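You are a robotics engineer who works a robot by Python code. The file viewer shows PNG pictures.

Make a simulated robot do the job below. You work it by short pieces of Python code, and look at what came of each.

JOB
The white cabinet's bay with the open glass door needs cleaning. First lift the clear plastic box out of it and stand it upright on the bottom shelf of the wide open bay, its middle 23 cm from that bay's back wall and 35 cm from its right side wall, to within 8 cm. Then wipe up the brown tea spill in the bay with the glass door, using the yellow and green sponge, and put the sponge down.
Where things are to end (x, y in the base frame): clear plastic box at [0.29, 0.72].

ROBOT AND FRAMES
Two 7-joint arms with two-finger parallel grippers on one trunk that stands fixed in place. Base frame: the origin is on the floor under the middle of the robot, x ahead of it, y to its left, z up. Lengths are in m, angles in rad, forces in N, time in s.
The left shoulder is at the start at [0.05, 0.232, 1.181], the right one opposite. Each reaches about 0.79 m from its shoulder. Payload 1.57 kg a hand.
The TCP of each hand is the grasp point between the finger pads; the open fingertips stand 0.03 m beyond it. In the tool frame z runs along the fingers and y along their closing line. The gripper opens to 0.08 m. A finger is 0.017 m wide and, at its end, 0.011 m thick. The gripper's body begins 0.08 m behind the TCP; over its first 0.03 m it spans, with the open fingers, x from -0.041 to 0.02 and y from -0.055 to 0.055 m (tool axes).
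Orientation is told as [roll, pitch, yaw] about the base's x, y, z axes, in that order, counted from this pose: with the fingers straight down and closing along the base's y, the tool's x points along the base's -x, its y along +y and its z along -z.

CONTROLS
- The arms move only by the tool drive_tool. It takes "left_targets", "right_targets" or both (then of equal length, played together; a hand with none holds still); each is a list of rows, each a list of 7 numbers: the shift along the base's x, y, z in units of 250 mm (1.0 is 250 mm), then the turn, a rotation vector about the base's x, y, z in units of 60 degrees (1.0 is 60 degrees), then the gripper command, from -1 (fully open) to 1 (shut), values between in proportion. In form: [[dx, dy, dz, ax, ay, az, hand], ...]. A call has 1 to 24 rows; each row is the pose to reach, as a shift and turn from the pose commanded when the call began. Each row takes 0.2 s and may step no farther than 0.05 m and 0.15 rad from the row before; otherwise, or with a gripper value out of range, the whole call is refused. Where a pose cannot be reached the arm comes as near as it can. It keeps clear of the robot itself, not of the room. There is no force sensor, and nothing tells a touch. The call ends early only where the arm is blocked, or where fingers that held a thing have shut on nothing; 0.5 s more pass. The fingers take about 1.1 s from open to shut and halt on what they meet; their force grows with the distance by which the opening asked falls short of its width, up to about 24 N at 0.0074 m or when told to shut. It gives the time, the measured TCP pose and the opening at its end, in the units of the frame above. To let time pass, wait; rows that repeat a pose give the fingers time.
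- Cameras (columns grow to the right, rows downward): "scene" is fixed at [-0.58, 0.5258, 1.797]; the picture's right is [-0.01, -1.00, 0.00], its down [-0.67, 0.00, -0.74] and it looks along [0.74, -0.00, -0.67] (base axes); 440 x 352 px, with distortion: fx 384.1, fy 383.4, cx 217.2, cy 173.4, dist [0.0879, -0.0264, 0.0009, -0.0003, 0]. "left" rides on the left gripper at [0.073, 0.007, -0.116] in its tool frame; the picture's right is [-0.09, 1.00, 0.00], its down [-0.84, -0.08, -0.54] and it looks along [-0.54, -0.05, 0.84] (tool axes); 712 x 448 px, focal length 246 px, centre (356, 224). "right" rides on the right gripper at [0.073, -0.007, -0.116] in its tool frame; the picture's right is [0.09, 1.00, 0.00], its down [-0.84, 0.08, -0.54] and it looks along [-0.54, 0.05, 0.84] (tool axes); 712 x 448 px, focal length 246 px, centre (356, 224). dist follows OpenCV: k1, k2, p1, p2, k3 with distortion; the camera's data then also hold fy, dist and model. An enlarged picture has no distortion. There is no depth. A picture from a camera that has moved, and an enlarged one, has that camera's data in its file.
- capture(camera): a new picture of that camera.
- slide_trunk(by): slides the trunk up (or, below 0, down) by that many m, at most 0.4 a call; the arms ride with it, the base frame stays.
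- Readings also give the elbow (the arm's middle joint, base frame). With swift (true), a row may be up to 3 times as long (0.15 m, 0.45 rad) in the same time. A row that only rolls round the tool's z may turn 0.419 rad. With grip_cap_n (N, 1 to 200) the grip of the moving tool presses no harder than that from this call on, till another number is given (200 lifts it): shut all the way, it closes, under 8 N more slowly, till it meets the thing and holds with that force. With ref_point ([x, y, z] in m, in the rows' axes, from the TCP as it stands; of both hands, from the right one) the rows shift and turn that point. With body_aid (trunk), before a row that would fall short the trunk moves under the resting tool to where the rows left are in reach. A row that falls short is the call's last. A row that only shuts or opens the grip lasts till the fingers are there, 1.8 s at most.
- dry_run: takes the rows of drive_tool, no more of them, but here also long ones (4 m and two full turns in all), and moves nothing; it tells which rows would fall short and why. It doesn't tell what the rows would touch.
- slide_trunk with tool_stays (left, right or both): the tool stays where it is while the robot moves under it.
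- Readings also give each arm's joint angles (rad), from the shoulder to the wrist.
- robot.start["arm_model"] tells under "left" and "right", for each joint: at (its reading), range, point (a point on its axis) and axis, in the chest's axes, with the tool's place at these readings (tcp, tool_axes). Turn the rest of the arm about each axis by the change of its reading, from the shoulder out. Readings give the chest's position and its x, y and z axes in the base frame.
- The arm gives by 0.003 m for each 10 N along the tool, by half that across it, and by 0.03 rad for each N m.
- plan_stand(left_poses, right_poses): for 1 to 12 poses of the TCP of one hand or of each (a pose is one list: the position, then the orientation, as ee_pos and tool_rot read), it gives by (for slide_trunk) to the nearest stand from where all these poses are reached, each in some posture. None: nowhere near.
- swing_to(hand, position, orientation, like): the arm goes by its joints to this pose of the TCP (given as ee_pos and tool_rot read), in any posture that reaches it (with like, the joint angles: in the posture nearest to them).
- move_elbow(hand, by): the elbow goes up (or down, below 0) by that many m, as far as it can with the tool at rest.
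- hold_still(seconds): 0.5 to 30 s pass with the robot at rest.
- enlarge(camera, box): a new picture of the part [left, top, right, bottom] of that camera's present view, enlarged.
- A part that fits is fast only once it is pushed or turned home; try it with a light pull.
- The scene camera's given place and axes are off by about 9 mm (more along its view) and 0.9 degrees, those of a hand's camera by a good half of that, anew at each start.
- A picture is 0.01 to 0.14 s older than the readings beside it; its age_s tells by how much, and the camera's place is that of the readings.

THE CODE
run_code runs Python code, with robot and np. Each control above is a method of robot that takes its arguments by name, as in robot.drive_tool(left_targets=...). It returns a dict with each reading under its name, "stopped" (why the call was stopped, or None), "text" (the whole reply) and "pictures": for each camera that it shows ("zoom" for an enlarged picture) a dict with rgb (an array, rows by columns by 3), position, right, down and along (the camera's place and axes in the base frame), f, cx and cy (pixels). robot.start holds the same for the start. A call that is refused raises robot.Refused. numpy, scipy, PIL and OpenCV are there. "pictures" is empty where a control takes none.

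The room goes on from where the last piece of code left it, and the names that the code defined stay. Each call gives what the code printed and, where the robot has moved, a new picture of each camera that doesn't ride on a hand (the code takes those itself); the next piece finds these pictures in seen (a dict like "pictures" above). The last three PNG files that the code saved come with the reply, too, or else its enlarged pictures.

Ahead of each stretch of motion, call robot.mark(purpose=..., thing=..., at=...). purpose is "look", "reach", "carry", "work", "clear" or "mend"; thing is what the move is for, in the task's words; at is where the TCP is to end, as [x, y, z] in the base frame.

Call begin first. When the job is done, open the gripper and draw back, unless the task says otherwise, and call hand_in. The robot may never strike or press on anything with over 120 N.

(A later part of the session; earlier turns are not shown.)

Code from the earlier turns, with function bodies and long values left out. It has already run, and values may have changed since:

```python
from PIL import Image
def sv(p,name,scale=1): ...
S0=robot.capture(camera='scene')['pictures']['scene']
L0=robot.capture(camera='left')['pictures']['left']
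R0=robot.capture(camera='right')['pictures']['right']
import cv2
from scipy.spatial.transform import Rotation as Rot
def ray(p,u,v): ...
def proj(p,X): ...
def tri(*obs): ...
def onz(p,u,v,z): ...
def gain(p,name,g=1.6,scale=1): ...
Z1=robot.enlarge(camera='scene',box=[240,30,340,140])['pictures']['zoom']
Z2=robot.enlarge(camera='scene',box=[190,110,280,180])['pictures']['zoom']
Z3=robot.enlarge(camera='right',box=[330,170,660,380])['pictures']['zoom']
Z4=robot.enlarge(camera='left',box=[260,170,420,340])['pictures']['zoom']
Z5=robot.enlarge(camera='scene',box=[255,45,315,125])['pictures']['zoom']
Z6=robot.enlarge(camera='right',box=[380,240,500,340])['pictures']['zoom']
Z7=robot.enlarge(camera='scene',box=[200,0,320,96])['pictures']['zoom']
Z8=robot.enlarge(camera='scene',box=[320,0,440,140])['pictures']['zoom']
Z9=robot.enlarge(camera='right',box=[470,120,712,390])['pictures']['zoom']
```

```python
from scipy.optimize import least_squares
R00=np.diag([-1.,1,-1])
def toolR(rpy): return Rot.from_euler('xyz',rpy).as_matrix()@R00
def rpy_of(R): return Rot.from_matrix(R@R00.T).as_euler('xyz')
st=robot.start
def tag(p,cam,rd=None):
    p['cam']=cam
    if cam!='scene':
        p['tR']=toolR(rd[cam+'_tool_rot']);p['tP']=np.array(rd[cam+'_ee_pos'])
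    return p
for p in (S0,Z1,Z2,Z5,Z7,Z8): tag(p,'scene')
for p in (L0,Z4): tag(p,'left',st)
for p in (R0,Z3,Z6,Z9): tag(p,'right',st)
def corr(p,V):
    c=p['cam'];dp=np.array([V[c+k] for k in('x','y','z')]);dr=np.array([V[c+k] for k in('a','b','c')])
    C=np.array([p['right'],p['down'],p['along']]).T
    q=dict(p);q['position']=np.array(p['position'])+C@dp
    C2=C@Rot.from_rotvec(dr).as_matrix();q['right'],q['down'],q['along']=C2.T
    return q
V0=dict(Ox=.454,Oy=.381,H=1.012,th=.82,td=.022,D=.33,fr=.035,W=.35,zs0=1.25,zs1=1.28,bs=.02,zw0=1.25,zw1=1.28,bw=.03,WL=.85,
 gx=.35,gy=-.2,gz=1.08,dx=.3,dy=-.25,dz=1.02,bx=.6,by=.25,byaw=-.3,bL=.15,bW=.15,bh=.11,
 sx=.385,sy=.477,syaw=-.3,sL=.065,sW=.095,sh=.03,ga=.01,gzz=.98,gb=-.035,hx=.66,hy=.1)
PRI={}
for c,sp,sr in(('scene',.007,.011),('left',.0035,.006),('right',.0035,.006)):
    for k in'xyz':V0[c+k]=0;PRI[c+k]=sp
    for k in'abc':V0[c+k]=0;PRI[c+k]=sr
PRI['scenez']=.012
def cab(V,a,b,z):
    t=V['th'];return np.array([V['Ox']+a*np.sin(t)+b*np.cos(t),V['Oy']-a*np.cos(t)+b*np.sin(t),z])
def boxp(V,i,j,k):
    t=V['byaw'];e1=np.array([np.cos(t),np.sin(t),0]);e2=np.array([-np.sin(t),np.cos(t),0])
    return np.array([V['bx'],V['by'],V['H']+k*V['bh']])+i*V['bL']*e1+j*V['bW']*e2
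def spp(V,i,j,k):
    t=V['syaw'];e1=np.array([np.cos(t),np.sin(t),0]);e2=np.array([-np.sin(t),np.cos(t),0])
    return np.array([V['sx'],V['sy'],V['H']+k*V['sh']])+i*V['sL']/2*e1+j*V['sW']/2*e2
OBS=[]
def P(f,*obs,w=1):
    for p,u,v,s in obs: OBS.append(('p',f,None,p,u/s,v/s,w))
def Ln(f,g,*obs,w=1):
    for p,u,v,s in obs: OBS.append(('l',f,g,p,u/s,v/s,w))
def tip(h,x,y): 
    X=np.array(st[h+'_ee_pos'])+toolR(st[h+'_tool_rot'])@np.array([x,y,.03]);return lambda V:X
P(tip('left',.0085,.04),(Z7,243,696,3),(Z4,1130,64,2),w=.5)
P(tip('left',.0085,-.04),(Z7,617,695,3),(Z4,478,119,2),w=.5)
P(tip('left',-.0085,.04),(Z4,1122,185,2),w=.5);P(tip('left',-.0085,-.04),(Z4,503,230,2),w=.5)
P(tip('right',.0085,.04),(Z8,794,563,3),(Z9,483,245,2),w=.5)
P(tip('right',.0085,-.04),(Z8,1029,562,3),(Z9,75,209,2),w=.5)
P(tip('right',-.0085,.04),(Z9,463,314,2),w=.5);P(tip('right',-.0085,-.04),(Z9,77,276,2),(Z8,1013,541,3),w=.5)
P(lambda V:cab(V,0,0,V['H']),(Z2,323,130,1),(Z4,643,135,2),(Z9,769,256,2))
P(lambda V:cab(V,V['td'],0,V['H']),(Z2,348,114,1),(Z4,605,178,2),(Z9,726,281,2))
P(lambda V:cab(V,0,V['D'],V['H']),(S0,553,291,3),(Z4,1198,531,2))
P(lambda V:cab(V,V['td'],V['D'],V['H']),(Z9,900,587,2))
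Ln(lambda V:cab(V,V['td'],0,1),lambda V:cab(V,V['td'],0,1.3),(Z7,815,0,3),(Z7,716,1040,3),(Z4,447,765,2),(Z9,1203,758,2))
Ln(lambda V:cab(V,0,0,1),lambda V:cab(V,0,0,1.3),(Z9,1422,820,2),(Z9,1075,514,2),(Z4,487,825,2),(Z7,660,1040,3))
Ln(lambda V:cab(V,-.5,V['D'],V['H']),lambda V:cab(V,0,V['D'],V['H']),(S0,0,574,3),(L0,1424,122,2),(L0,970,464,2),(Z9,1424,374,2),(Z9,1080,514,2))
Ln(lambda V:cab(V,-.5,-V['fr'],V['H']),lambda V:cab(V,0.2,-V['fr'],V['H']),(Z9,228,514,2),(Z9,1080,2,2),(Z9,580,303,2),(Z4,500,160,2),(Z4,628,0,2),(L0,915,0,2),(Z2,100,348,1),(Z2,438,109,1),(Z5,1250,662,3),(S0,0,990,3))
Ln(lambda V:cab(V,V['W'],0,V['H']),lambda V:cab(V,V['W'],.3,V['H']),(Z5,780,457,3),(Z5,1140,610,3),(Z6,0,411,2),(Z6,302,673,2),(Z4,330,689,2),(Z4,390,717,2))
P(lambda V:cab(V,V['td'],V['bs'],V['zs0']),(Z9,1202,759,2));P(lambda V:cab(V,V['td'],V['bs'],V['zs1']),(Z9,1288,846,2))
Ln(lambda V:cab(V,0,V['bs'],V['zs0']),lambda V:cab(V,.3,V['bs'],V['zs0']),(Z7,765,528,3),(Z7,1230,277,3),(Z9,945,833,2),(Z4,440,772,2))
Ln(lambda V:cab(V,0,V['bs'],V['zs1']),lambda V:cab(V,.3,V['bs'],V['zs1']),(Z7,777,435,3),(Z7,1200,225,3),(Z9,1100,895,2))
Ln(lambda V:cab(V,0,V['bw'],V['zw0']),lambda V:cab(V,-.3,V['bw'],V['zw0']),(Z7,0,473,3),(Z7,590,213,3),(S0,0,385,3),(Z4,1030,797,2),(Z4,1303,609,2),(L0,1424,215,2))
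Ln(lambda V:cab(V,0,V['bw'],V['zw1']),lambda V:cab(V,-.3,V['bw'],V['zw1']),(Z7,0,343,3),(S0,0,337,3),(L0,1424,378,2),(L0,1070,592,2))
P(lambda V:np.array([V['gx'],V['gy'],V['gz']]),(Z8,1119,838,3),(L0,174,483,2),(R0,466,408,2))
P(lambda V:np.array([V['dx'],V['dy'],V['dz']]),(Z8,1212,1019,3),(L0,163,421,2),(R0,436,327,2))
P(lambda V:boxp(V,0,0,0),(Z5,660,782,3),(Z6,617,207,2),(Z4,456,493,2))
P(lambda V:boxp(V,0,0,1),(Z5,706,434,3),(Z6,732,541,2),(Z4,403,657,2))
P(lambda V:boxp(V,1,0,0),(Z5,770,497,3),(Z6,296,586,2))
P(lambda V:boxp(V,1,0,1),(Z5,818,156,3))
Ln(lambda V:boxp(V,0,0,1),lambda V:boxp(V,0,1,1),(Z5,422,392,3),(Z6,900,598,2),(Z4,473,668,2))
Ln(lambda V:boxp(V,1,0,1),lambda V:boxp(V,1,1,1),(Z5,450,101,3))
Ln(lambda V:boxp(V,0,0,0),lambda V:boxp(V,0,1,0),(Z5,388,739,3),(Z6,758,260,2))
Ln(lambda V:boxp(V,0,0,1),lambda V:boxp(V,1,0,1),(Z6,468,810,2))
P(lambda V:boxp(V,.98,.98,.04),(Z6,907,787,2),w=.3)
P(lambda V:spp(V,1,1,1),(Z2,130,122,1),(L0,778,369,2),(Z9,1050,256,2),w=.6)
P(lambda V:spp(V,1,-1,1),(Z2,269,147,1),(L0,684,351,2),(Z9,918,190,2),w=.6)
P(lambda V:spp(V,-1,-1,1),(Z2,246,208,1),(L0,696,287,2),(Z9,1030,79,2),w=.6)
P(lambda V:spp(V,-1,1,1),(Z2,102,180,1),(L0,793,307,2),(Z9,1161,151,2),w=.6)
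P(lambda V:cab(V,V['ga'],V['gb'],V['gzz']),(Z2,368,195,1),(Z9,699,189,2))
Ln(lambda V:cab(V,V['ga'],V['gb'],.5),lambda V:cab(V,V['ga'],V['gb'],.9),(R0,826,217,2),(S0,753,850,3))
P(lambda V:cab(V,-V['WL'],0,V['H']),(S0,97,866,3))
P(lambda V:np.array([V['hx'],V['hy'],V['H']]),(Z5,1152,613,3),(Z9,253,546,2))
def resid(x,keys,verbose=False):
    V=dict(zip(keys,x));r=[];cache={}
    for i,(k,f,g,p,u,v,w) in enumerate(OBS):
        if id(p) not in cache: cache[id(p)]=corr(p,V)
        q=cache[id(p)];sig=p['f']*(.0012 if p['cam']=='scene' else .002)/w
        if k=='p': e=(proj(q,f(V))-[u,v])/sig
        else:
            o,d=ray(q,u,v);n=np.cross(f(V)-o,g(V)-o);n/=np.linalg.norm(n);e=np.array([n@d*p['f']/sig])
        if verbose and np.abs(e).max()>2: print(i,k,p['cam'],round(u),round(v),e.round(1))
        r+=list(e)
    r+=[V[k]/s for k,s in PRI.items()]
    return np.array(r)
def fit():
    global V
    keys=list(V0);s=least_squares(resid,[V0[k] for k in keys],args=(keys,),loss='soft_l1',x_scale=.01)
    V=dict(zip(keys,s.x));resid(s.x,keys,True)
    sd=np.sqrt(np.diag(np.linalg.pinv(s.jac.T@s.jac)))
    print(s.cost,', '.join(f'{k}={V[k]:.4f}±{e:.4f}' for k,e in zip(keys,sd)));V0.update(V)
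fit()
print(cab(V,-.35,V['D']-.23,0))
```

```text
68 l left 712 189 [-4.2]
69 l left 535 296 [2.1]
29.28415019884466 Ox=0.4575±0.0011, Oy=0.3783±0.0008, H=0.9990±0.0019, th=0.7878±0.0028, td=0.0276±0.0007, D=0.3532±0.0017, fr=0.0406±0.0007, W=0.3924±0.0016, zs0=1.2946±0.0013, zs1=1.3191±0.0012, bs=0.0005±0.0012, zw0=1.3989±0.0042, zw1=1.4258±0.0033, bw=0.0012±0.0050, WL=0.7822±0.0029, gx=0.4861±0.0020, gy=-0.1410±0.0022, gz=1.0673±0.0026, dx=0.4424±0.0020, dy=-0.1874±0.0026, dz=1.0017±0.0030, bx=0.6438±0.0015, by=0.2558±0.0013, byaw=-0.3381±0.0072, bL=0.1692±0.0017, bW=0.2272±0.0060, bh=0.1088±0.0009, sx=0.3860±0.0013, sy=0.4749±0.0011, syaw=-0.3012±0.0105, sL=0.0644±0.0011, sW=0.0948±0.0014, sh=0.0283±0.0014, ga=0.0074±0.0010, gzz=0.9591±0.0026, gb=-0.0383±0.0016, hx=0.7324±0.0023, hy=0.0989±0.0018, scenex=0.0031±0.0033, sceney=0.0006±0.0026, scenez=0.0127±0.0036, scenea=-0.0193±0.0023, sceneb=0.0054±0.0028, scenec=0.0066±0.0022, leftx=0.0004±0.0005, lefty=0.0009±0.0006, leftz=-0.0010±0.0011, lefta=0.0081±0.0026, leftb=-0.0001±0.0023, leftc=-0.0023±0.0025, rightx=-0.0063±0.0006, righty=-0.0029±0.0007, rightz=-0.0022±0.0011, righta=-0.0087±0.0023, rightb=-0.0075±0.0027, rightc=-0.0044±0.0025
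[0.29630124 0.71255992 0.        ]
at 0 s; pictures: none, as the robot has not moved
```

```python
def tocab(X):
    t=V['th'];d=np.array(X,float)[...,:2]-[V['Ox'],V['Oy']]
    return np.stack([d@[np.sin(t),-np.cos(t)],d@[np.cos(t),np.sin(t)],np.array(X,float)[...,2]],-1)
np.set_printoptions(precision=3,suppress=True,linewidth=160)
H=V['H']
print('spill');
for u,v in[(581,905),(450,847),(374,878),(372,935),(415,962),(510,957)]:print(tocab(onz(corr(Z5,V),u/3,v/3,H)))
print('wall',[tocab(onz(corr(R0,V),u/2,v/2,0)) for u,v in[(440,0),(700,310)]],[tocab(onz(corr(L0,V),u/2,v/2,0)) for u,v in[(280,115),(593,340)]])
print('box',[tocab(boxp(V,i,j,1)) for i in(0,1) for j in(0,1)])
print('sponge',tocab(spp(V,0,0,1)))
AM=robot.start['arm_model']
def fk(h,q,cz=1.1804):
    m=AM[h];R=np.eye(3);t=np.array([0.0003,0.0002,cz]);pts=[];axs=[]
    for i in range(7):
        p=np.array(m['point'][i]);a=np.array(m['axis'][i]);a=a/np.linalg.norm(a)
        pts.append(R@p+t);axs.append(R@a)
        Ri=Rot.from_rotvec(a*(q[i]-m['at'][i])).as_matrix()
        t=t+R@(p-Ri@p);R=R@Ri
    return R@np.array(m['tcp'])+t,R@np.array(m['tool_axes']).T,np.array(pts),np.array(axs)
def ik(h,q,Pt,Rt,cz=1.1804,n=40):
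    q=np.array(q,float);lo,hi=np.array(AM[h]['range']).T
    for it in range(n):
        p,R,pts,axs=fk(h,q,cz)
        e=np.r_[Pt-p,.3*Rot.from_matrix(Rt@R.T).as_rotvec()]
        if np.linalg.norm(e)<1e-4:break
        J=np.r_[np.cross(axs,p-pts).T,.3*axs.T]
        w=np.ones(7)
        for _ in range(3):
            dq=w*(J.T@np.linalg.solve((J*w)@J.T+1e-4*np.eye(6),e))
            bad=((q+dq>hi)&(dq>0)|(q+dq<lo)&(dq<0))&(w>0)
            if not bad.any():break
            w[bad]=0
        q=np.clip(q+dq*min(1,.3/np.abs(dq).max()),lo,hi)
    return q,np.linalg.norm(e)
def toolAP(az,p):
    z=np.array([np.cos(az)*np.cos(p),np.sin(az)*np.cos(p),-np.sin(p)])
    x=np.array([np.cos(az)*np.sin(p),np.sin(az)*np.sin(p),np.cos(p)])
    return np.array([x,np.cross(z,x),z]).T
az=V['byaw']+np.pi/2
Rg=toolAP(az,np.radians(35));e2=np.array([np.cos(az),np.sin(az),0])
Pg=boxp(V,0,0,1)+.09*e2-[0,0,.018]
Ppre=Pg-.12*Rg[:,2]
print(Pg,tocab(Pg),tocab(Ppre),rpy_of(Rg))
from scipy.spatial.transform import Slerp
P0=np.array(st['left_ee_pos']);R0l=toolR(st['left_tool_rot']);q=st['left_joint angles']
sl=Slerp([0,1],Rot.from_matrix([R0l,Rg]))
for t in np.linspace(0,1,11):
    q,e=ik('left',q,P0+(Ppre-P0)*t,sl(t).as_matrix());p,R,pts,_=fk('left',q);print(q,round(e,4),tocab(p),tocab(pts[5]),pts[3])
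q,e=ik('left',q,Pg,Rg);print(q,e)
r=robot.dry_run(left_targets=[list((Ppre-P0)/.25)+list(Rot.from_matrix(Rg@R0l.T).as_rotvec()/(np.pi/3))+[-1],list((Pg-P0)/.25)+list(Rot.from_matrix(Rg@R0l.T).as_rotvec()/(np.pi/3))+[-1]]);print(r)
```

```text
spill
[0.156 0.024 0.999]
[0.154 0.067 0.999]
[0.127 0.073 0.999]
[0.106 0.056 0.999]
[0.104 0.04  0.999]
[0.123 0.023 0.999]
wall [array([ 0.414, -0.931,  0.   ]), array([ 0.423, -0.046,  0.   ])] [array([ 0.433, -0.969,  0.   ]), array([ 0.433, -0.046,  0.   ])]
box [array([0.219, 0.045, 1.108]), array([0.121, 0.25 , 1.108]), array([0.371, 0.117, 1.108]), array([0.274, 0.322, 1.108])]
sponge [-0.119  0.018  1.027]
[0.674 0.341 1.09 ] [0.18  0.126 1.09 ] [0.222 0.037 1.159] [ 0.     0.96  -1.909]
[ 2.73  -0.036  1.831  1.01   0.451  2.007  2.057] 0.0001 [-0.169 -0.055  1.376] [-0.169 -0.056  1.586] [0.173 0.241 1.449]
[ 2.664 -0.14   1.899  1.087  0.433  1.909  1.953] 0.0 [-0.13  -0.046  1.355] [-0.108 -0.053  1.563] [0.191 0.21  1.439]
[ 2.599 -0.233  1.965  1.132  0.419  1.817  1.866] 0.0 [-0.091 -0.037  1.333] [-0.048 -0.053  1.538] [0.207 0.182 1.426]
[ 2.535 -0.316  2.026  1.15   0.406  1.731  1.789] 0.0 [-0.052 -0.028  1.311] [ 0.01  -0.057  1.51 ] [0.22  0.158 1.41 ]
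[ 2.469 -0.388  2.081  1.144  0.388  1.651  1.721] 0.0 [-0.013 -0.018  1.289] [ 0.064 -0.063  1.48 ] [0.232 0.137 1.393]
[ 2.502 -0.372  2.368  1.116  0.167  1.542  1.779] 0.0 [ 0.026 -0.009  1.268] [ 0.114 -0.072  1.448] [0.229 0.138 1.396]
[ 2.467 -0.367  2.544  1.067  0.     1.471  1.787] 0.0 [0.066 0.    1.246] [ 0.16  -0.082  1.415] [0.238 0.137 1.388]
[ 2.324 -0.367  2.544  0.894 -0.044  1.48   1.703] 0.0117 [0.107 0.018 1.227] [ 0.205 -0.079  1.386] [0.265 0.137 1.359]
[ 2.18  -0.367  2.544  0.708 -0.105  1.488  1.621] 0.0175 [0.15  0.031 1.207] [ 0.247 -0.084  1.353] [0.289 0.137 1.326]
[ 2.039 -0.367  2.544  0.528 -0.181  1.484  1.532] 0.0174 [0.192 0.039 1.184] [ 0.282 -0.095  1.318] [0.307 0.137 1.292]
[ 1.911 -0.367  2.544  0.373 -0.262  1.452  1.432] 0.0121 [0.23  0.044 1.16 ] [ 0.307 -0.109  1.282] [0.319 0.137 1.258]
[ 1.835 -0.253  2.514  0.53  -0.291  1.144  1.464] 1.600279470610263e-05
{'stopped': None, 'text': "left hand would fall short: row 1, 2 (row 1: the arm would meet the robot's body; short by 0.196 m and 0.873 rad; another posture of the arm reaches the last pose; with body_aid the robot looks for a place from which the rows are in reach)", 'left hand would fall short': "row 1, 2 (row 1: the arm would meet the robot's body; short by 0.196 m and 0.873 rad; another posture of the arm reaches the last pose; with body_aid the robot looks for a place from which the rows are in reach)", 'pictures': {}}
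at 0 s; pictures: scene
```

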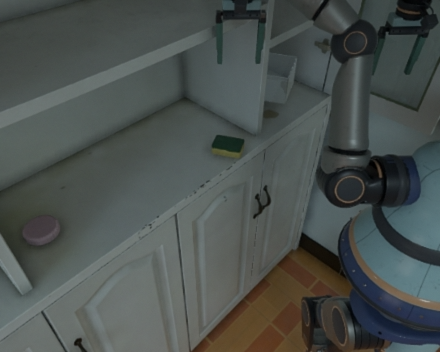

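```python
for h in('left','right'):
    p,R,pts,axs=fk(h,np.zeros(7),0);print(p,'\n',R,'\n',np.c_[pts,axs])
Z10=robot.enlarge(camera='left',box=[0,0,330,130])['pictures']['zoom'];gain(Z10,'z1.png',1.6,2)
Sc=corr(S0,V);Lc=corr(L0,V)
# distance of silhouette rays from trunk axis
for p,u,v in[(Sc,1015/3,730/3),(Sc,1050/3,660/3),(Sc,1040/3,840/3),(Sc,1240/3,465/3),(Sc,1310/3,425/3),(Lc,350/2,5/2),(Lc,310/2,85/2),(Lc,180/2,128/2),(Lc,60/2,105/2)]:
    o,d=ray(p,u,v)
    print([round(float(np.linalg.norm(np.cross(np.array([0,0,z])-o,d))),3) for z in(1.0,1.05,1.1,1.15,1.2)])
```

```text
[ 0.05   0.232 -0.789] 
 [[-1. -0.  0.]
 [-0.  1. -0.]
 [-0. -0. -1.]] 
 [[ 0.05   0.168  0.     0.    -1.     0.   ]
 [ 0.05   0.232  0.     1.     0.     0.   ]
 [ 0.05   0.232 -0.088 -0.    -0.     1.   ]
 [ 0.07   0.232 -0.295  0.    -1.     0.   ]
 [ 0.05   0.232 -0.386 -0.     0.     1.   ]
 [ 0.05   0.232 -0.579  0.    -1.     0.   ]
 [ 0.05   0.232 -0.634 -0.     0.     1.   ]]
[ 0.05  -0.232 -0.789] 
 [[-1. -0.  0.]
 [-0.  1. -0.]
 [-0. -0. -1.]] 
 [[ 0.05  -0.167  0.     0.    -1.     0.   ]
 [ 0.05  -0.232  0.    -1.     0.    -0.   ]
 [ 0.05  -0.232 -0.088  0.     0.    -1.   ]
 [ 0.07  -0.232 -0.294  0.    -1.     0.   ]
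 [ 0.05  -0.232 -0.386  0.    -0.    -1.   ]
 [ 0.05  -0.232 -0.579  0.    -1.     0.   ]
 [ 0.05  -0.232 -0.634  0.    -0.    -1.   ]]
[0.206, 0.219, 0.235, 0.254, 0.276]
[0.186, 0.19, 0.199, 0.213, 0.232]
[0.209, 0.232, 0.256, 0.281, 0.306]
[0.229, 0.195, 0.163, 0.137, 0.119]
[0.258, 0.219, 0.181, 0.146, 0.114]
[0.2, 0.225, 0.25, 0.275, 0.3]
[0.193, 0.214, 0.237, 0.261, 0.285]
[0.178, 0.186, 0.199, 0.217, 0.239]
[0.165, 0.162, 0.167, 0.18, 0.199]
at 0 s; pictures: z1.png
```

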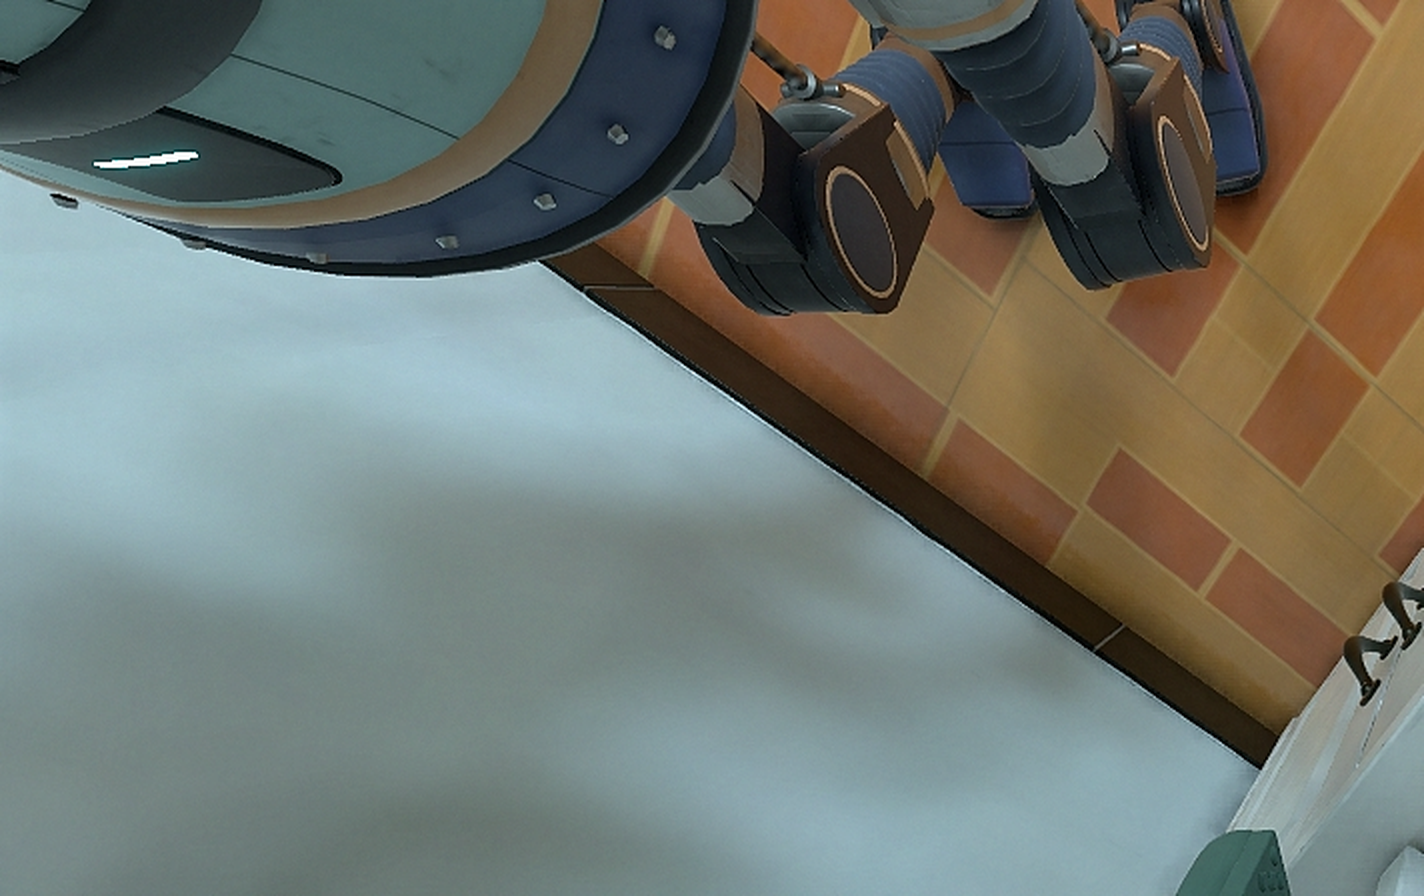

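```python
LO,HI=np.array(AM['left']['range']).T
def Ry(a):return Rot.from_rotvec([0,a,0]).as_matrix()
SW=np.radians(np.arange(-30,211,5.))  # 0 elbow up, 90 out to the left, 180 down
def aik(Pt,Rt,cz=1.1804,sw=SW):
    S=np.array([.0502,.2323,cz]);Wp=Pt-.21*Rt[:,2];d=Wp-S;L=np.linalg.norm(d)
    e=np.array([.02,0,-.2945]);f=np.array([-.02,0,-.2848]);le,lf=np.linalg.norm(e),np.linalg.norm(f)
    c=(L*L-le*le-lf*lf)/(2*le*lf)
    if abs(c)>1:return None
    q4=np.arccos(c)+np.arctan2(.02,.2945)+np.arctan2(.02,.2848)
    v=e+Ry(-q4)@f;n0=v/np.linalg.norm(v);u0=e-(e@n0)*n0;u0/=np.linalg.norm(u0);F0=np.array([n0,u0,np.cross(n0,u0)])
    n=d/L;up=np.array([0,0,1.])-n[2]*n;up/=np.linalg.norm(up);lt=np.cross(up,n)
    u=np.cos(sw)[:,None]*up+np.sin(sw)[:,None]*lt
    F=np.stack([np.tile(n,(len(sw),1)),u,np.cross(n,u)],-1);Ru=F@F0
    a=Rot.from_matrix(Ru).as_euler('YXZ');a[:,0]*=-1
    Rw=np.transpose(Ru@Ry(-q4),(0,2,1))@Rt@R00
    b=Rot.from_matrix(Rw).as_euler('ZYZ');wr=lambda x:(x+np.pi)%(2*np.pi)-np.pi
    Q1=np.c_[a,np.full(len(sw),q4),wr(b[:,0]+np.pi),b[:,1],wr(b[:,2]+np.pi)]
    return Q1,S+Ru@e,Wp
def margin(Q):return np.minimum(Q-LO,HI-Q).min(-1)
TH=V['th']
def poseA(a,b,phi,lift=.03,p=35,s=.09):
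    az=TH+np.radians(phi);e2=np.array([np.cos(az),np.sin(az),0]);e1=np.array([np.sin(az),-np.cos(az),0])
    return cab(V,a,b,H+V['bh']-.018+lift)-e1*V['bL']/2+e2*(s-V['bW']/2),toolAP(az,np.radians(p))
def poseB(a,b,phi,lift=.03,p=35,s=.07):
    az=TH+np.radians(phi);f=np.array([np.cos(az),np.sin(az),0]);r=np.array([np.sin(az),-np.cos(az),0])
    return cab(V,a,b,H+V['bh']-.018+lift)+r*V['bW']/2+f*(s-V['bL']/2),toolAP(az,np.radians(p))
import warnings;warnings.filterwarnings('ignore')
for cz in(1.18,1.27,1.08):
  for nm,fn,phis in(('A',poseA,range(-60,121,15)),('B',poseB,range(-90,91,15))):
    print(nm,cz,' '*9,' '.join(f'{x:8d}' for x in phis))
    for a,b in[(.246,.183),(.21,.05),(.2,-.06),(.13,-.15),(.02,-.18),(-.1,-.15),(-.18,-.06),(-.25,.05),(-.35,.123)]:
        o=[]
        for ph in phis:
            r=aik(*fn(a,b,ph),cz)
            if r is None:o.append('     far');continue
            m=margin(r[0]);i=m.argmax();o.append(f'{m[i]:4.2f}/{np.degrees(SW[i]):3.0f}' if m[i]>0 else '       -')
        print(f'{a:7.2f} {b:7.2f} ',' '.join(o))
```

```text
-30      -15        0       15       30       45       60       75       90      105      120
   0.25    0.18       far 0.75/ 85 0.82/ 85 0.65/ 80 0.63/ 75 0.54/ 65      far      far      far      far      far      far      far
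   0.21    0.05  1.06/ 95 0.79/ 90 0.61/ 80 0.57/ 75 0.45/ 65 0.33/ 55 0.25/ 45 0.13/ 35      far      far      far      far      far
   0.20   -0.06  0.56/ 85 0.40/ 80 0.33/ 70 0.35/ 60 0.33/ 55 0.27/ 40 0.24/ 35 0.12/ 30        -      far      far      far      far
   0.13   -0.15  0.11/ 90        -        -        - 0.10/ 20 0.29/ 30 0.29/ 25 0.21/ 20 0.11/ 20        -        -        -      far
   0.02   -0.18         -        -        -        -        -        - 0.08/ 15 0.14/ 10 0.13/ 10 0.03/ 10 0.02/ 35 0.03/ 25        -
  -0.10   -0.15  0.15/-30        -        -        -        -        -        -        - 0.03/ 20 0.06/ 45 0.08/ 40 0.04/ 40 0.03/ 45
  -0.18   -0.06  0.43/140 0.41/140 0.20/-30        -        -        -        -        -        - 0.07/200 0.04/210        -        -
  -0.25    0.05  0.44/135 0.52/140 0.52/145 0.49/145 0.29/-30 0.15/-30 0.09/-30 0.13/-30 0.25/205 0.30/210 0.16/210 0.14/-30 0.16/-30
  -0.35    0.12       far 0.46/140 0.53/150 0.58/150 0.57/145 0.42/135 0.41/-30 0.38/210 0.46/-30 0.41/210 0.33/-30 0.29/-30 0.24/-30
B 1.18                -90      -75      -60      -45      -30      -15        0       15       30       45       60       75       90
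   0.25    0.18  0.99/ 95 1.13/100 0.99/ 95 0.83/ 85 0.55/ 65      far      far      far      far      far      far      far      far
   0.21    0.05  0.72/ 85 0.66/ 80 0.70/ 80 0.65/ 75 0.67/ 70 0.61/ 75 0.32/ 90      far      far      far      far      far      far
   0.20   -0.06  0.32/ 75 0.31/ 65 0.40/ 60 0.57/ 65 0.59/ 60 0.50/ 55 0.37/ 60 0.14/ 85      far      far      far      far      far
   0.13   -0.15         -        - 0.03/ 15 0.21/ 20 0.43/ 40 0.45/ 45 0.37/ 40 0.27/ 40 0.19/ 35 0.07/ 30      far      far      far
   0.02   -0.18         -        -        -        - 0.01/ 15 0.22/ 20 0.40/ 35 0.33/ 35 0.23/ 35 0.14/ 35 0.06/ 30        -        -
  -0.10   -0.15         -        -        -        -        -        -        - 0.19/ 40 0.19/ 45 0.13/ 45 0.06/ 45 0.04/210        -
  -0.18   -0.06  0.28/135 0.06/-30        -        -        -        -        - 0.13/ 70 0.15/200 0.21/200 0.22/205 0.19/210 0.10/-30
  -0.25    0.05  0.22/-20 0.35/135 0.35/-30 0.17/-30 0.08/-30 0.08/-30 0.18/-25 0.31/210 0.38/205 0.42/205 0.43/210 0.32/210 0.19/210
  -0.35    0.12  0.06/-10 0.20/-25 0.36/140 0.49/140 0.49/140 0.43/130 0.47/120 0.42/-30 0.54/210 0.62/210 0.59/210 0.19/ 55      far
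A 1.27                -60      -45      -30      -15        0       15       30       45       60       75       90      105      120
   0.25    0.18       far 0.77/ 80 0.67/ 80 0.56/ 70 0.56/ 70 0.59/ 70      far      far      far      far      far      far      far
   0.21    0.05  1.04/ 90 0.56/ 80 0.39/ 75 0.42/ 70 0.44/ 70 0.34/ 60 0.29/ 50 0.18/ 45      far      far      far      far      far
   0.20   -0.06  0.54/ 80 0.33/ 85 0.31/ 70 0.33/ 65 0.32/ 55 0.28/ 50 0.23/ 40 0.17/ 35 0.06/ 30      far      far      far      far
   0.13   -0.15  0.09/ 85        -        -        - 0.08/ 25 0.13/ 20 0.14/ 20 0.11/ 20 0.06/ 25 0.01/ 25        -        -      far
   0.02   -0.18         -        -        -        -        -        - 0.06/ 55 0.11/ 55 0.14/ 50 0.14/ 45 0.14/ 40 0.15/ 40 0.13/ 40
  -0.10   -0.15  0.13/120        -        -        -        -        -        -        - 0.03/ 35 0.21/ 50 0.18/ 50 0.15/ 50 0.14/ 55
  -0.18   -0.06  0.52/135 0.40/135 0.18/-30        -        -        -        -        -        - 0.04/205 0.01/210 0.00/ 55 0.01/ 55
  -0.25    0.05  0.57/130 0.62/140 0.65/145 0.48/135 0.27/-30 0.13/-30 0.06/105 0.10/-30 0.23/195 0.28/205 0.19/210 0.07/-30 0.09/-30
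  -0.35    0.12       far 0.53/-30 0.68/145 0.72/150 0.58/145 0.46/-30 0.16/115 0.38/210 0.51/205 0.52/210 0.36/210 0.19/-30 0.14/-30
B 1.27                -90      -75      -60      -45      -30      -15        0       15       30       45       60       75       90
   0.25    0.18  1.01/ 90 1.15/100 0.89/ 85 0.70/ 75 0.59/ 70      far      far      far      far      far      far      far      far
   0.21    0.05  0.70/ 85 0.64/ 80 0.44/ 80 0.45/ 65 0.52/ 65 0.56/ 70 0.34/ 85      far      far      far      far      far      far
   0.20   -0.06  0.30/ 75 0.29/ 70 0.31/ 65 0.45/ 60 0.54/ 65 0.50/ 60 0.38/ 70 0.16/ 90      far      far      far      far      far
   0.13   -0.15         -        - 0.00/ 20 0.19/ 30 0.41/ 50 0.43/ 50 0.35/ 50 0.29/ 45 0.22/ 40 0.12/ 40      far      far      far
   0.02   -0.18         -        -        -        -        - 0.20/ 20 0.33/ 45 0.28/ 40 0.24/ 40 0.19/ 40 0.13/ 40 0.05/ 40        -
  -0.10   -0.15         -        -        -        -        -        -        - 0.17/ 45 0.21/ 50 0.16/ 50 0.12/ 50 0.07/ 50 0.02/ 50
  -0.18   -0.06  0.26/125 0.04/115        -        -        -        -        - 0.10/ 70 0.21/190 0.23/195 0.23/200 0.25/210 0.12/210
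  -0.25    0.05  0.28/125 0.39/135 0.33/130 0.15/-30 0.06/-30 0.06/-30 0.16/ 95 0.32/200 0.42/195 0.43/200 0.47/205 0.41/210 0.27/210
  -0.35    0.12  0.18/-15 0.33/-25 0.47/135 0.59/140 0.47/-30 0.41/-30 0.31/110 0.22/100 0.48/210 0.65/205 0.70/210 0.30/ 55      far
A 1.08                -60      -45      -30      -15        0       15       30       45       60       75       90      105      120
   0.25    0.18       far 0.48/ 70 0.84/ 90 0.76/ 85 0.65/ 75 0.50/ 65      far      far      far      far      far      far      far
   0.21    0.05  1.02/100 0.94/ 95 0.73/ 85 0.59/ 75 0.41/ 60 0.32/ 50 0.20/ 40 0.06/ 30      far      far      far      far      far
   0.20   -0.06  0.69/ 90 0.54/ 85 0.47/ 75 0.43/ 65 0.34/ 50 0.28/ 35 0.19/ 25 0.04/ 20        -      far      far      far      far
   0.13   -0.15  0.27/ 95 0.15/ 85 0.10/ 70 0.14/ 55 0.20/ 45 0.19/ 30 0.19/ 20 0.13/ 10        -        -        -      far      far
   0.02   -0.18  0.11/125        -        -        -        - 0.04/ 35 0.04/ 25 0.07/ 20 0.07/ 10 0.00/  5        -        -        -
  -0.10   -0.15  0.31/145 0.14/140        -        -        -        -        - 0.00/175        -        -        -        -        -
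  -0.18   -0.06  0.30/145 0.34/145 0.28/145 0.17/-30 0.03/140        -        - 0.03/195 0.17/200 0.13/200 0.07/210        - 0.04/-30
  -0.25    0.05  0.28/-25 0.37/145 0.36/145 0.36/145 0.28/-30 0.22/-30 0.10/-25 0.15/210 0.27/210 0.26/210 0.20/-30 0.21/-30 0.11/-30
  -0.35    0.12       far      far 0.36/160 0.42/155 0.40/150 0.31/140 0.30/-30 0.30/-30 0.32/-30 0.38/-30 0.42/-30 0.37/-30 0.06/-30
B 1.08                -90      -75      -60      -45      -30      -15        0       15       30       45       60       75       90
   0.25    0.18  0.80/ 90 0.97/ 95 0.96/ 90 0.77/ 85      far      far      far      far      far      far      far      far      far
   0.21    0.05  0.85/ 95 0.79/ 85 0.83/ 85 0.82/ 80 0.73/ 70 0.55/ 75      far      far      far      far      far      far      far
   0.20   -0.06  0.46/ 80 0.45/ 70 0.54/ 65 0.70/ 65 0.62/ 55 0.48/ 55 0.32/ 60      far      far      far      far      far      far
   0.13   -0.15  0.09/ 75 0.10/ 55 0.20/ 45 0.36/ 45 0.47/ 50 0.45/ 40 0.36/ 35 0.25/ 30 0.13/ 25      far      far      far      far
   0.02   -0.18         -        -        - 0.02/ 35 0.18/ 40 0.33/ 40 0.31/ 35 0.30/ 25 0.21/ 25 0.08/ 25        -        -        -
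  -0.10   -0.15  0.04/145        -        -        -        - 0.01/ 45 0.16/ 45 0.17/ 40 0.15/ 35 0.06/ 35        - 0.02/210        -
  -0.18   -0.06  0.23/145 0.23/145 0.06/140        -        -        - 0.10/ 80 0.09/ 70 0.13/200 0.18/205 0.23/210 0.13/210 0.15/-30
  -0.25    0.05  0.08/-15 0.21/145 0.34/145 0.33/140 0.24/130 0.24/120 0.19/110 0.19/210 0.33/210 0.38/210 0.34/210 0.24/210      far
  -0.35    0.12         - 0.08/-20 0.24/145 0.36/145 0.42/140 0.41/135 0.38/125 0.35/-30 0.43/-30 0.50/210 0.50/210      far      far
at 0 s; pictures: none, as the robot has not moved
```

```python
import time,scipy.ndimage as ndi
# obstacles in cabinet coords (amin,amax,bmin,bmax,zmin,zmax)
OB={'div':(0,.028,0,.36,.9,2),'right':(.39,.5,-.41,.36,.9,2),'wall':(.42,.6,-1.5,.36,0,2),'back':(-1,.5,.353,.5,.9,2),
 'shelfR':(0,.4,0,.36,1.294,1.32),'shelfW':(-.8,0,0,.36,1.398,1.427),'divL':(-.81,-.78,0,.36,.9,2),'counter':(-1.2,.42,-.041,.36,0,.999)}
def dobs(C,names=None):
    out={}
    for k,o in OB.items():
        if names and k not in names:continue
        lo=np.array(o[::2]);hi=np.array(o[1::2]);d=np.maximum(lo-C,C-hi)
        out[k]=np.linalg.norm(np.maximum(d,0),axis=-1)+np.minimum(d.max(-1),0)
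    return out
def rectdist(a,b,phi,hf,hr):
    ph=np.radians(phi);f=np.array([-np.sin(ph),np.cos(ph)]);r=np.array([np.cos(ph),np.sin(ph)]);c=np.array([a,b])
    t=np.linspace(-1,1,13)[:,None]
    pts=np.r_[c+hf*f+t*hr*r,c-hf*f+t*hr*r,c+t*hf*f+hr*r,c+t*hf*f-hr*r];C=np.c_[pts,np.full(len(pts),1.1)]
    d=min(v.min() for v in dobs(C,('div','right','back')).values())
    ds=min((np.linalg.norm(pts-[-.186,-.391],axis=1)-.065).min(),(np.linalg.norm(pts-[-.058,-.59],axis=1)-.19).min())
    return d,ds
As=np.arange(-.38,.26,.03);Bs=np.arange(-.24,.16,.03);SW2=np.radians(np.arange(0,181,7.5))
t0=time.time()
for nm,fn,phis,hf,hr,ph0,p,s,cz in[('A',poseA,np.arange(-65,146,15),.113,.085,25,42,.06,1.18),('A',poseA,np.arange(-65,146,15),.113,.085,25,42,.06,1.27),('B',poseB,np.arange(-65,91,15),.085,.113,-50,38,.075,1.18)]:
    M=np.full((len(As),len(Bs),len(phis),len(SW2)),-1.)
    for i,a in enumerate(As):
        for j,b in enumerate(Bs):
            for k,ph in enumerate(phis):
                d,ds=rectdist(a,b,ph,hf,hr)
                if d<.03 or ds<.03:continue
                r=aik(*fn(a,b,ph,np.interp(a,[-.3,-.2,-.05,.1],[.03,.06,.06,.03]),p,s),cz,SW2)
                if r is not None:M[i,j,k]=margin(r[0])
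    i0,j0,k0=np.abs(As-.22).argmin(),np.abs(Bs-.09).argmin(),np.abs(phis-ph0).argmin();i1,j1=np.abs(As+.35).argmin(),np.abs(Bs-.12).argmin()
    for thr in np.arange(.3,-.3,-.02):
        lab,n=ndi.label(M>thr,np.ones((3,3,3,3)))
        c=(set(lab[i0,j0,k0-1:k0+1].ravel())&set(lab[i1,j1].ravel()))-{0}
        if c:print(nm,cz,'margin',round(thr,2),'end phis',phis[(lab[i1,j1]==list(c)[0]).any(1)],time.time()-t0);break
```

```text
A 1.18 margin 0.04 end phis [-35 -20  -5  10  25  40] 1.193213701248169
A 1.27 margin -0.04 end phis [-35 -20  -5  10  25  40  55  70 115] 2.395822763442993
B 1.18 margin 0.14 end phis [-65 -50 -35 -20  -5  10  25  40  55  70] 3.2418127059936523
at 0 s; pictures: none, as the robot has not moved
```

```python
from scipy.interpolate import CubicSpline,PchipInterpolator
from scipy.optimize import minimize
def carry(x,n=30,start=(.246,.183,-64.5),end=(-.35,.125)):
    Wp=np.r_[[start],x[:-1].reshape(-1,3)*[1,1,300],[[end[0],end[1],x[-1]*300]]]
    return CubicSpline(np.linspace(0,1,len(Wp)),Wp,bc_type='natural')(np.linspace(0,1,n))
SW3=np.radians(np.arange(10,131,2.5))
def liftof(a):return np.interp(a,[-.35,-.25,-.0,.15],[.03,.065,.065,.025])
def cost(x,verbose=False):
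    T=carry(x);c=0
    for a,b,ph in T:
        d,ds=rectdist(a,b,ph,.085,.115);Pt,Rt=poseB(a,b,ph,liftof(a),35,.07);r=aik(Pt,Rt,1.18,SW3)
        m=margin(r[0]) if r is not None else np.array([-1.])
        c+=3e3*max(0,.045-d)**2+3e3*max(0,.05-ds)**2+60*max(0,.22-m.max())**2
        if verbose:print(np.array([a,b,ph]),round(d,3),round(ds,3),round(m.max(),2),np.degrees(SW3[m>0][[0,-1]]),r[0][m.argmax()],tocab(r[2]))
    D=np.diff(T*[1,1,1/300],axis=0);c+=60*(D**2).sum()+600*(np.diff(D,axis=0)**2).sum()
    return c
x0=np.r_[(np.array([[.21,.02,-52],[.13,-.13,-20],[-.03,-.15,15],[-.2,-.05,25]])*[1,1,1/300]).ravel(),10/300]
s=minimize(cost,x0,method='BFGS',options=dict(maxiter=40,eps=1e-3));xc=s.x;print(s.fun);cost(xc,True)
Z11=robot.enlarge(camera='scene',box=[370,0,440,56])['pictures']['zoom'];tag(Z11,'scene')
def overlay(p,segs,name,g=1.9,sc=3):
    q=corr(p,V);im=cv2.resize(np.clip(p['rgb']*float(g),0,255).astype(np.uint8),None,fx=sc,fy=sc,interpolation=cv2.INTER_CUBIC)
    for A,B in segs:
        if min((A-q['position'])@q['along'],(B-q['position'])@q['along'])<.02:continue
        cv2.line(im,tuple(int(v) for v in proj(q,A)*sc),tuple(int(v) for v in proj(q,B)*sc),(255,0,0),1,cv2.LINE_AA)
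    Image.fromarray(im).save(name)
import itertools
def boxsegs(f):
    c=list(itertools.product((0,1),repeat=3));return[(f(*a),f(*b)) for a in c for b in c if a<b and sum(x!=y for x,y in zip(a,b))==1]
overlay(Z11,boxsegs(lambda i,j,k:R0['position']+(2*i-1)*.013*R0['right']+(2*j-1)*.013*R0['down']-k*.026*R0['along'])+
 [tuple(R0['tP']+R0['tR']@np.array([.035*np.cos(u),.035*np.sin(u),-.15]) for u in(t,t+.2)) for t in np.arange(0,6.3,.2)],'z1.png',2.5)
```

```text
7.307858579403392
[  0.246   0.183 -64.5  ] 0.018 0.501 1.09 [ 42.5 130. ] [ 1.628  0.692 -1.474  1.182 -1.763  0.765  0.221] [0.126 0.    1.235]
[  0.231   0.136 -67.83 ] 0.036 0.45 1.04 [ 47.5 130. ] [ 1.662  0.821 -1.525  1.466 -1.821  0.768  0.367] [ 0.101 -0.039  1.235]
[  0.218   0.091 -70.845] 0.054 0.402 0.82 [ 50. 130.] [ 1.824  0.91  -1.732  1.695 -1.83   0.701  0.518] [ 0.079 -0.078  1.235]
[  0.206   0.048 -73.228] 0.063 0.357 0.63 [ 52.5 130. ] [ 1.975  0.957 -1.893  1.883 -1.883  0.663  0.669] [ 0.06  -0.115  1.235]
[  0.196   0.008 -74.664] 0.056 0.317 0.48 [ 52.5 130. ] [ 2.128  0.96  -2.045  2.037 -1.964  0.637  0.847] [ 0.046 -0.151  1.235]
[  0.19   -0.027 -74.838] 0.05 0.282 0.36 [ 50. 130.] [ 2.249  0.919 -2.154  2.155 -2.068  0.64   1.059] [ 0.04  -0.186  1.235]
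[  0.188  -0.057 -73.433] 0.046 0.255 0.28 [ 45. 130.] [ 2.365  0.814 -2.257  2.233 -2.181  0.65   1.323] [ 0.041 -0.219  1.235]
[  0.19   -0.08  -70.297] 0.043 0.236 0.25 [ 37.5 130. ] [ 2.427  0.673 -2.292  2.265 -2.254  0.702  1.573] [ 0.052 -0.25   1.235]
[  0.193  -0.099 -65.636] 0.049 0.225 0.26 [ 27.5 130. ] [ 2.465  0.515 -2.297  2.257 -2.258  0.772  1.78 ] [ 0.07  -0.279  1.235]
[  0.194  -0.113 -59.704] 0.064 0.22 0.3 [ 15. 130.] [ 2.469  0.378 -2.264  2.218 -2.195  0.868  1.91 ] [ 0.09  -0.306  1.235]
[  0.19   -0.126 -52.756] 0.062 0.217 0.35 [ 10. 130.] [ 2.453  0.271 -2.214  2.164 -2.102  0.985  1.99 ] [ 0.111 -0.329  1.235]
[  0.179  -0.138 -45.046] 0.07 0.214 0.4 [ 10.  117.5] [ 2.42   0.199 -2.155  2.113 -2.011  1.128  2.048] [ 0.127 -0.35   1.235]
[  0.156  -0.151 -36.83 ] 0.078 0.205 0.43 [10.  97.5] [ 2.435  0.129 -2.139  2.087 -1.905  1.231  2.135] [ 0.135 -0.368  1.235]
[  0.122  -0.164 -28.37 ] 0.048 0.186 0.42 [10.  82.5] [ 2.48   0.096 -2.121  2.09  -1.777  1.325  2.209] [ 0.134 -0.382  1.243]
[  0.081  -0.176 -19.939] 0.057 0.152 0.4 [10.  72.5] [ 2.544  0.094 -2.11   2.118 -1.644  1.406  2.276] [ 0.124 -0.39   1.254]
[  0.037  -0.186 -11.811] 0.09 0.108 0.35 [10.  62.5] [ 2.586  0.138 -2.088  2.163 -1.538  1.507  2.334] [ 0.11  -0.392  1.265]
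[-0.007 -0.192 -4.259] 0.107 0.071 0.3 [10.  57.5] [ 2.667  0.18  -2.118  2.217 -1.431  1.544  2.38 ] [ 0.093 -0.386  1.275]
[-0.045 -0.191  2.443] 0.103 0.049 0.24 [10. 55.] [ 2.705  0.238 -2.163  2.278 -1.383  1.581  2.433] [ 0.076 -0.373  1.275]
[-0.076 -0.183  8.031] 0.083 0.043 0.2 [12.5 55. ] [ 2.748  0.295 -2.243  2.317 -1.369  1.588  2.45 ] [ 0.063 -0.352  1.275]
[-0.098 -0.168 12.38 ] 0.061 0.05 0.18 [15. 55.] [ 2.76   0.37  -2.323  2.331 -1.404  1.61   2.44 ] [ 0.053 -0.326  1.275]
[-0.114 -0.147 15.475] 0.043 0.068 0.19 [22.5 57.5] [ 2.713  0.497 -2.352  2.323 -1.495  1.693  2.41 ] [ 0.046 -0.296  1.275]
[-0.127 -0.121 17.302] 0.043 0.092 0.21 [35.  62.5] [ 2.637  0.654 -2.334  2.302 -1.622  1.8    2.343] [ 0.037 -0.265  1.275]
[-0.14  -0.092 17.848] 0.047 0.122 0.18 [45.  67.5] [ 2.64   0.761 -2.386  2.278 -1.73   1.807  2.245] [ 0.025 -0.235  1.275]
[-0.157 -0.061 17.098] 0.053 0.157 0.17 [55.  72.5] [ 2.63   0.903 -2.398  2.262 -1.861  1.827  2.115] [ 0.007 -0.206  1.275]
[-0.179 -0.03  15.061] 0.065 0.197 0.16 [65.  82.5] [ 2.619  1.085 -2.377  2.26  -2.013  1.847  1.937] [-0.021 -0.181  1.275]
[-0.206  0.001 11.894] 0.087 0.238 0.16 [80. 95.] [ 2.594  1.303 -2.303  2.264 -2.172  1.851  1.699] [-0.057 -0.158  1.275]
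[-0.238  0.032  7.822] 0.117 0.276 0.21 [ 97.5 115. ] [ 2.634  1.521 -2.27   2.259 -2.291  1.8    1.424] [-0.1   -0.138  1.275]
[-0.274  0.063  3.073] 0.155 0.308 0.28 [105. 130.] [-0.739  1.415  1.158  2.237 -2.35   1.673  1.159] [-0.15  -0.117  1.267]
[-0.311  0.094 -2.129] 0.17 0.331 0.33 [107.5 130. ] [-0.755  1.236  1.222  2.179 -2.337  1.505  0.892] [-0.205 -0.097  1.254]
[-0.35   0.125 -7.556] 0.129 0.356 0.44 [110. 130.] [-0.7    1.095  1.243  2.069 -2.266  1.365  0.589] [-0.262 -0.075  1.24 ]
at 0 s; pictures: z1.png
```

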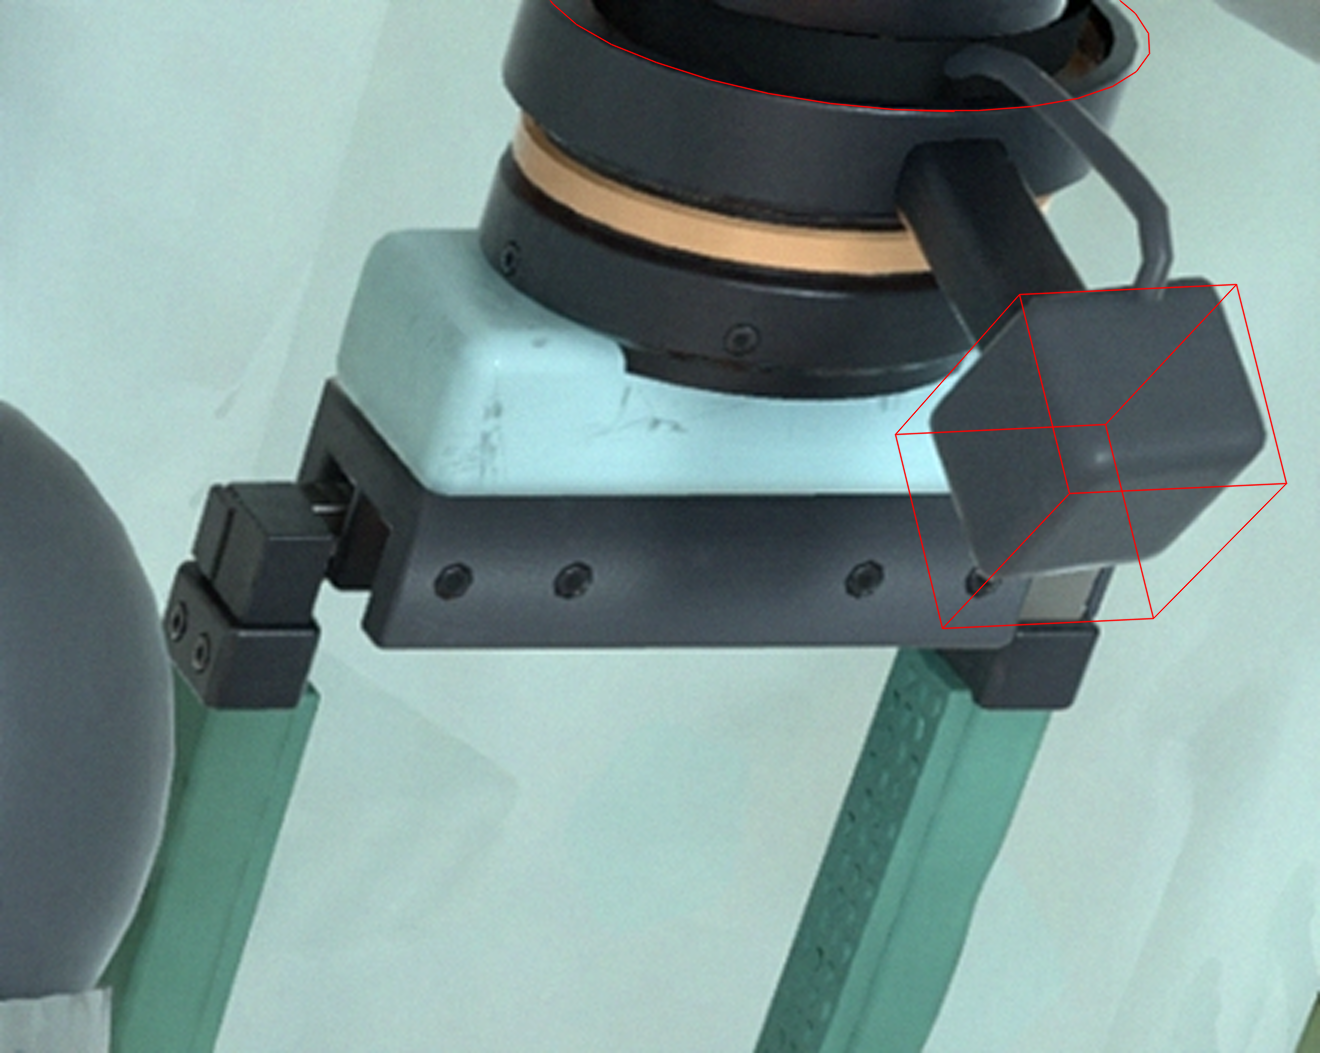

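```python
r=aik(P0,R0l,1.1804,np.radians(np.arange(-120,-30,10.)));print(r[0])
SW2=np.radians(np.arange(20,251,10.))
t0=time.time()
for nm,fn,phis,hf,hr,ph0,p,s,cz in[('A',poseA,np.arange(-125,56,15),.113,.085,10,38,.08,c) for c in(1.27,1.18,1.1)]+[('B',poseB,np.arange(-140,56,15),.085,.113,-65,35,.075,c) for c in (1.18,1.1,1.0)]:
    M=np.full((len(As),len(Bs),len(phis),len(SW2)),-1.)
    for i,a in enumerate(As):
        for j,b in enumerate(Bs):
            for k,ph in enumerate(phis):
                d,ds=rectdist(a,b,ph,hf,hr)
                if d<.03 or ds<.03:continue
                Pt,Rt=fn(a,b,ph,np.interp(a,[-.3,-.2,-.05,.1],[.03,.06,.06,.03]),p,s)
                C=tocab(Pt-np.array([0,.05,.1,.15,.21])[:,None]*Rt[:,2])
                if min(v.min() for v in dobs(C,('div','right','back')).values())<.075:continue
                r=aik(Pt,Rt,cz,SW2)
                if r is not None:M[i,j,k]=margin(r[0])
    i0,j0,k0=np.abs(As-.22).argmin(),np.abs(Bs-.12).argmin(),np.abs(phis-ph0).argmin();i1,j1=np.abs(As+.35).argmin(),np.abs(Bs-.12).argmin()
    for thr in np.arange(.6,-.3,-.02):
        lab,n=ndi.label(M>thr,np.ones((3,3,3,3)))
        c=(set(lab[i0,j0,k0-1:k0+2].ravel())&set(lab[i1,j1].ravel()))-{0}
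        if c:
            m=lab==list(c)[0]
            print(nm,cz,'margin',round(thr,2),'end phis',phis[m[i1,j1].any(1)],time.time()-t0)
            for i in range(0,len(As),3):print('   a',round(As[i],2),'b',Bs[m[i].any((1,2))][[0,-1]],'phi',phis[m[i].any((0,2))][[0,-1]],'sw',np.degrees(SW2[m[i].any((0,1))][[0,-1]]))
            break
```

```text
[[ 2.139  0.197  0.582  1.008  1.391  2.543  1.543]
 [ 2.19   0.131  0.727  1.008  1.267  2.46   1.578]
 [ 2.249  0.074  0.875  1.008  1.149  2.379  1.624]
 [ 2.317  0.025  1.025  1.008  1.035  2.304  1.679]
 [ 2.391 -0.012  1.178  1.008  0.923  2.232  1.741]
 [ 2.47  -0.038  1.334  1.008  0.811  2.167  1.809]
 [ 2.551 -0.051  1.491  1.008  0.699  2.109  1.883]
 [ 2.634 -0.051  1.649  1.008  0.585  2.057  1.962]
 [ 2.716 -0.038  1.806  1.008  0.47   2.014  2.045]]
A 1.27 margin 0.28 end phis [-35 -20  -5  10] 1.0913822650909424
   a -0.38 b [-0.24  0.15] phi [-50  25] sw [120. 190.]
   a -0.29 b [-0.21  0.15] phi [-80  10] sw [100. 190.]
   a -0.2 b [-0.18  0.15] phi [-95  10] sw [ 80. 180.]
   a -0.11 b [-0.21 -0.09] phi [-125  -65] sw [ 90. 150.]
   a -0.02 b [-0.24 -0.15] phi [-125  -80] sw [ 90. 150.]
   a 0.07 b [-0.24 -0.18] phi [-110  -95] sw [ 90. 150.]
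   a 0.16 b [-0.24 -0.12] phi [-110  -65] sw [ 80. 160.]
   a 0.25 b [-0.21  0.15] phi [-5 10] sw [40. 90.]
A 1.18 margin 0.3 end phis [-35 -20  -5  10  25] 2.166501045227051
   a -0.38 b [-0.09  0.15] phi [-35  25] sw [130. 190.]
   a -0.29 b [-0.06  0.15] phi [-65  10] sw [120. 180.]
   a -0.2 b [-0.09  0.15] phi [-80  10] sw [110. 160.]
   a -0.11 b [-0.21 -0.09] phi [-125  -65] sw [110. 140.]
   a -0.02 b [-0.24 -0.15] phi [-125  -80] sw [100. 140.]
   a 0.07 b [-0.24 -0.18] phi [-110  -95] sw [100. 140.]
   a 0.16 b [-0.24 -0.12] phi [-110   25] sw [ 30. 150.]
   a 0.25 b [-0.24  0.15] phi [-5 10] sw [ 20. 100.]
A 1.1 margin 0.28 end phis [-35 -20  -5  10] 3.236510753631592
   a -0.38 b [0.09 0.15] phi [-20  10] sw [150. 180.]
   a -0.29 b [0.03 0.15] phi [-50  10] sw [140. 160.]
   a -0.2 b [0.06 0.15] phi [-65  -5] sw [130. 160.]
   a -0.11 b [-0.18 -0.12] phi [-95 -65] sw [130. 140.]
   a -0.02 b [-0.24 -0.15] phi [-125  -65] sw [100. 140.]
   a 0.07 b [-0.24 -0.18] phi [-110  -80] sw [100. 140.]
   a 0.16 b [-0.24 -0.06] phi [-110   -5] sw [ 50. 140.]
   a 0.25 b [-0.24  0.15] phi [-5 10] sw [ 20. 110.]
B 1.18 margin 0.18 end phis [-65 -50 -35 -20  -5  10  25  40  55] 4.409138441085815
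   a -0.38 b [-0.18  0.15] phi [-65  55] sw [ 80. 170.]
   a -0.29 b [-0.06  0.15] phi [-80  55] sw [ 70. 170.]
   a -0.2 b [-0.06  0.15] phi [-95  10] sw [ 90. 160.]
   a -0.11 b [-0.12 -0.12] phi [-110 -110] sw [130. 140.]
   a -0.02 b [-0.24 -0.12] phi [-140   40] sw [ 20. 130.]
   a 0.07 b [-0.24 -0.12] phi [-140   25] sw [ 20. 140.]
   a 0.16 b [-0.24  0.  ] phi [-140   10] sw [ 20. 160.]
   a 0.25 b [-0.24  0.09] phi [-95 -80] sw [ 20. 180.]
B 1.1 margin 0.22 end phis [-50 -35 -20  -5  10  25  40  55] 5.570276498794556
   a -0.38 b [-0.03  0.15] phi [-50  55] sw [ 80. 160.]
   a -0.29 b [-0.06  0.15] phi [-65  55] sw [ 70. 150.]
   a -0.2 b [-0.06  0.15] phi [-80  -5] sw [100. 150.]
   a -0.11 b [-0.15 -0.12] phi [-110 -110] sw [140. 150.]
   a -0.02 b [-0.21 -0.12] phi [-140   10] sw [ 30. 150.]
   a 0.07 b [-0.24 -0.12] phi [-140   25] sw [ 20. 150.]
   a 0.16 b [-0.24  0.  ] phi [-140   10] sw [ 20. 150.]
   a 0.25 b [-0.24  0.09] phi [-95 -80] sw [ 30. 180.]
B 1.0 margin 0.24 end phis [-35  10  25  40  55] 6.712518692016602
   a -0.38 b [0.12 0.15] phi [-35  55] sw [ 90. 150.]
   a -0.29 b [0.12 0.15] phi [-50  55] sw [ 70. 150.]
   a -0.2 b [0.09 0.15] phi [-50  -5] sw [100. 140.]
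   a -0.11 b [-0.15 -0.06] phi [-80 -50] sw [130. 180.]
   a -0.02 b [-0.21 -0.15] phi [-125  -35] sw [ 50. 180.]
   a 0.07 b [-0.24 -0.12] phi [-140   10] sw [ 20. 160.]
   a 0.16 b [-0.24  0.  ] phi [-140   -5] sw [ 30. 150.]
   a 0.25 b [-0.24  0.09] phi [-95 -80] sw [ 40. 170.]
at 0 s; pictures: none, as the robot has not moved
```

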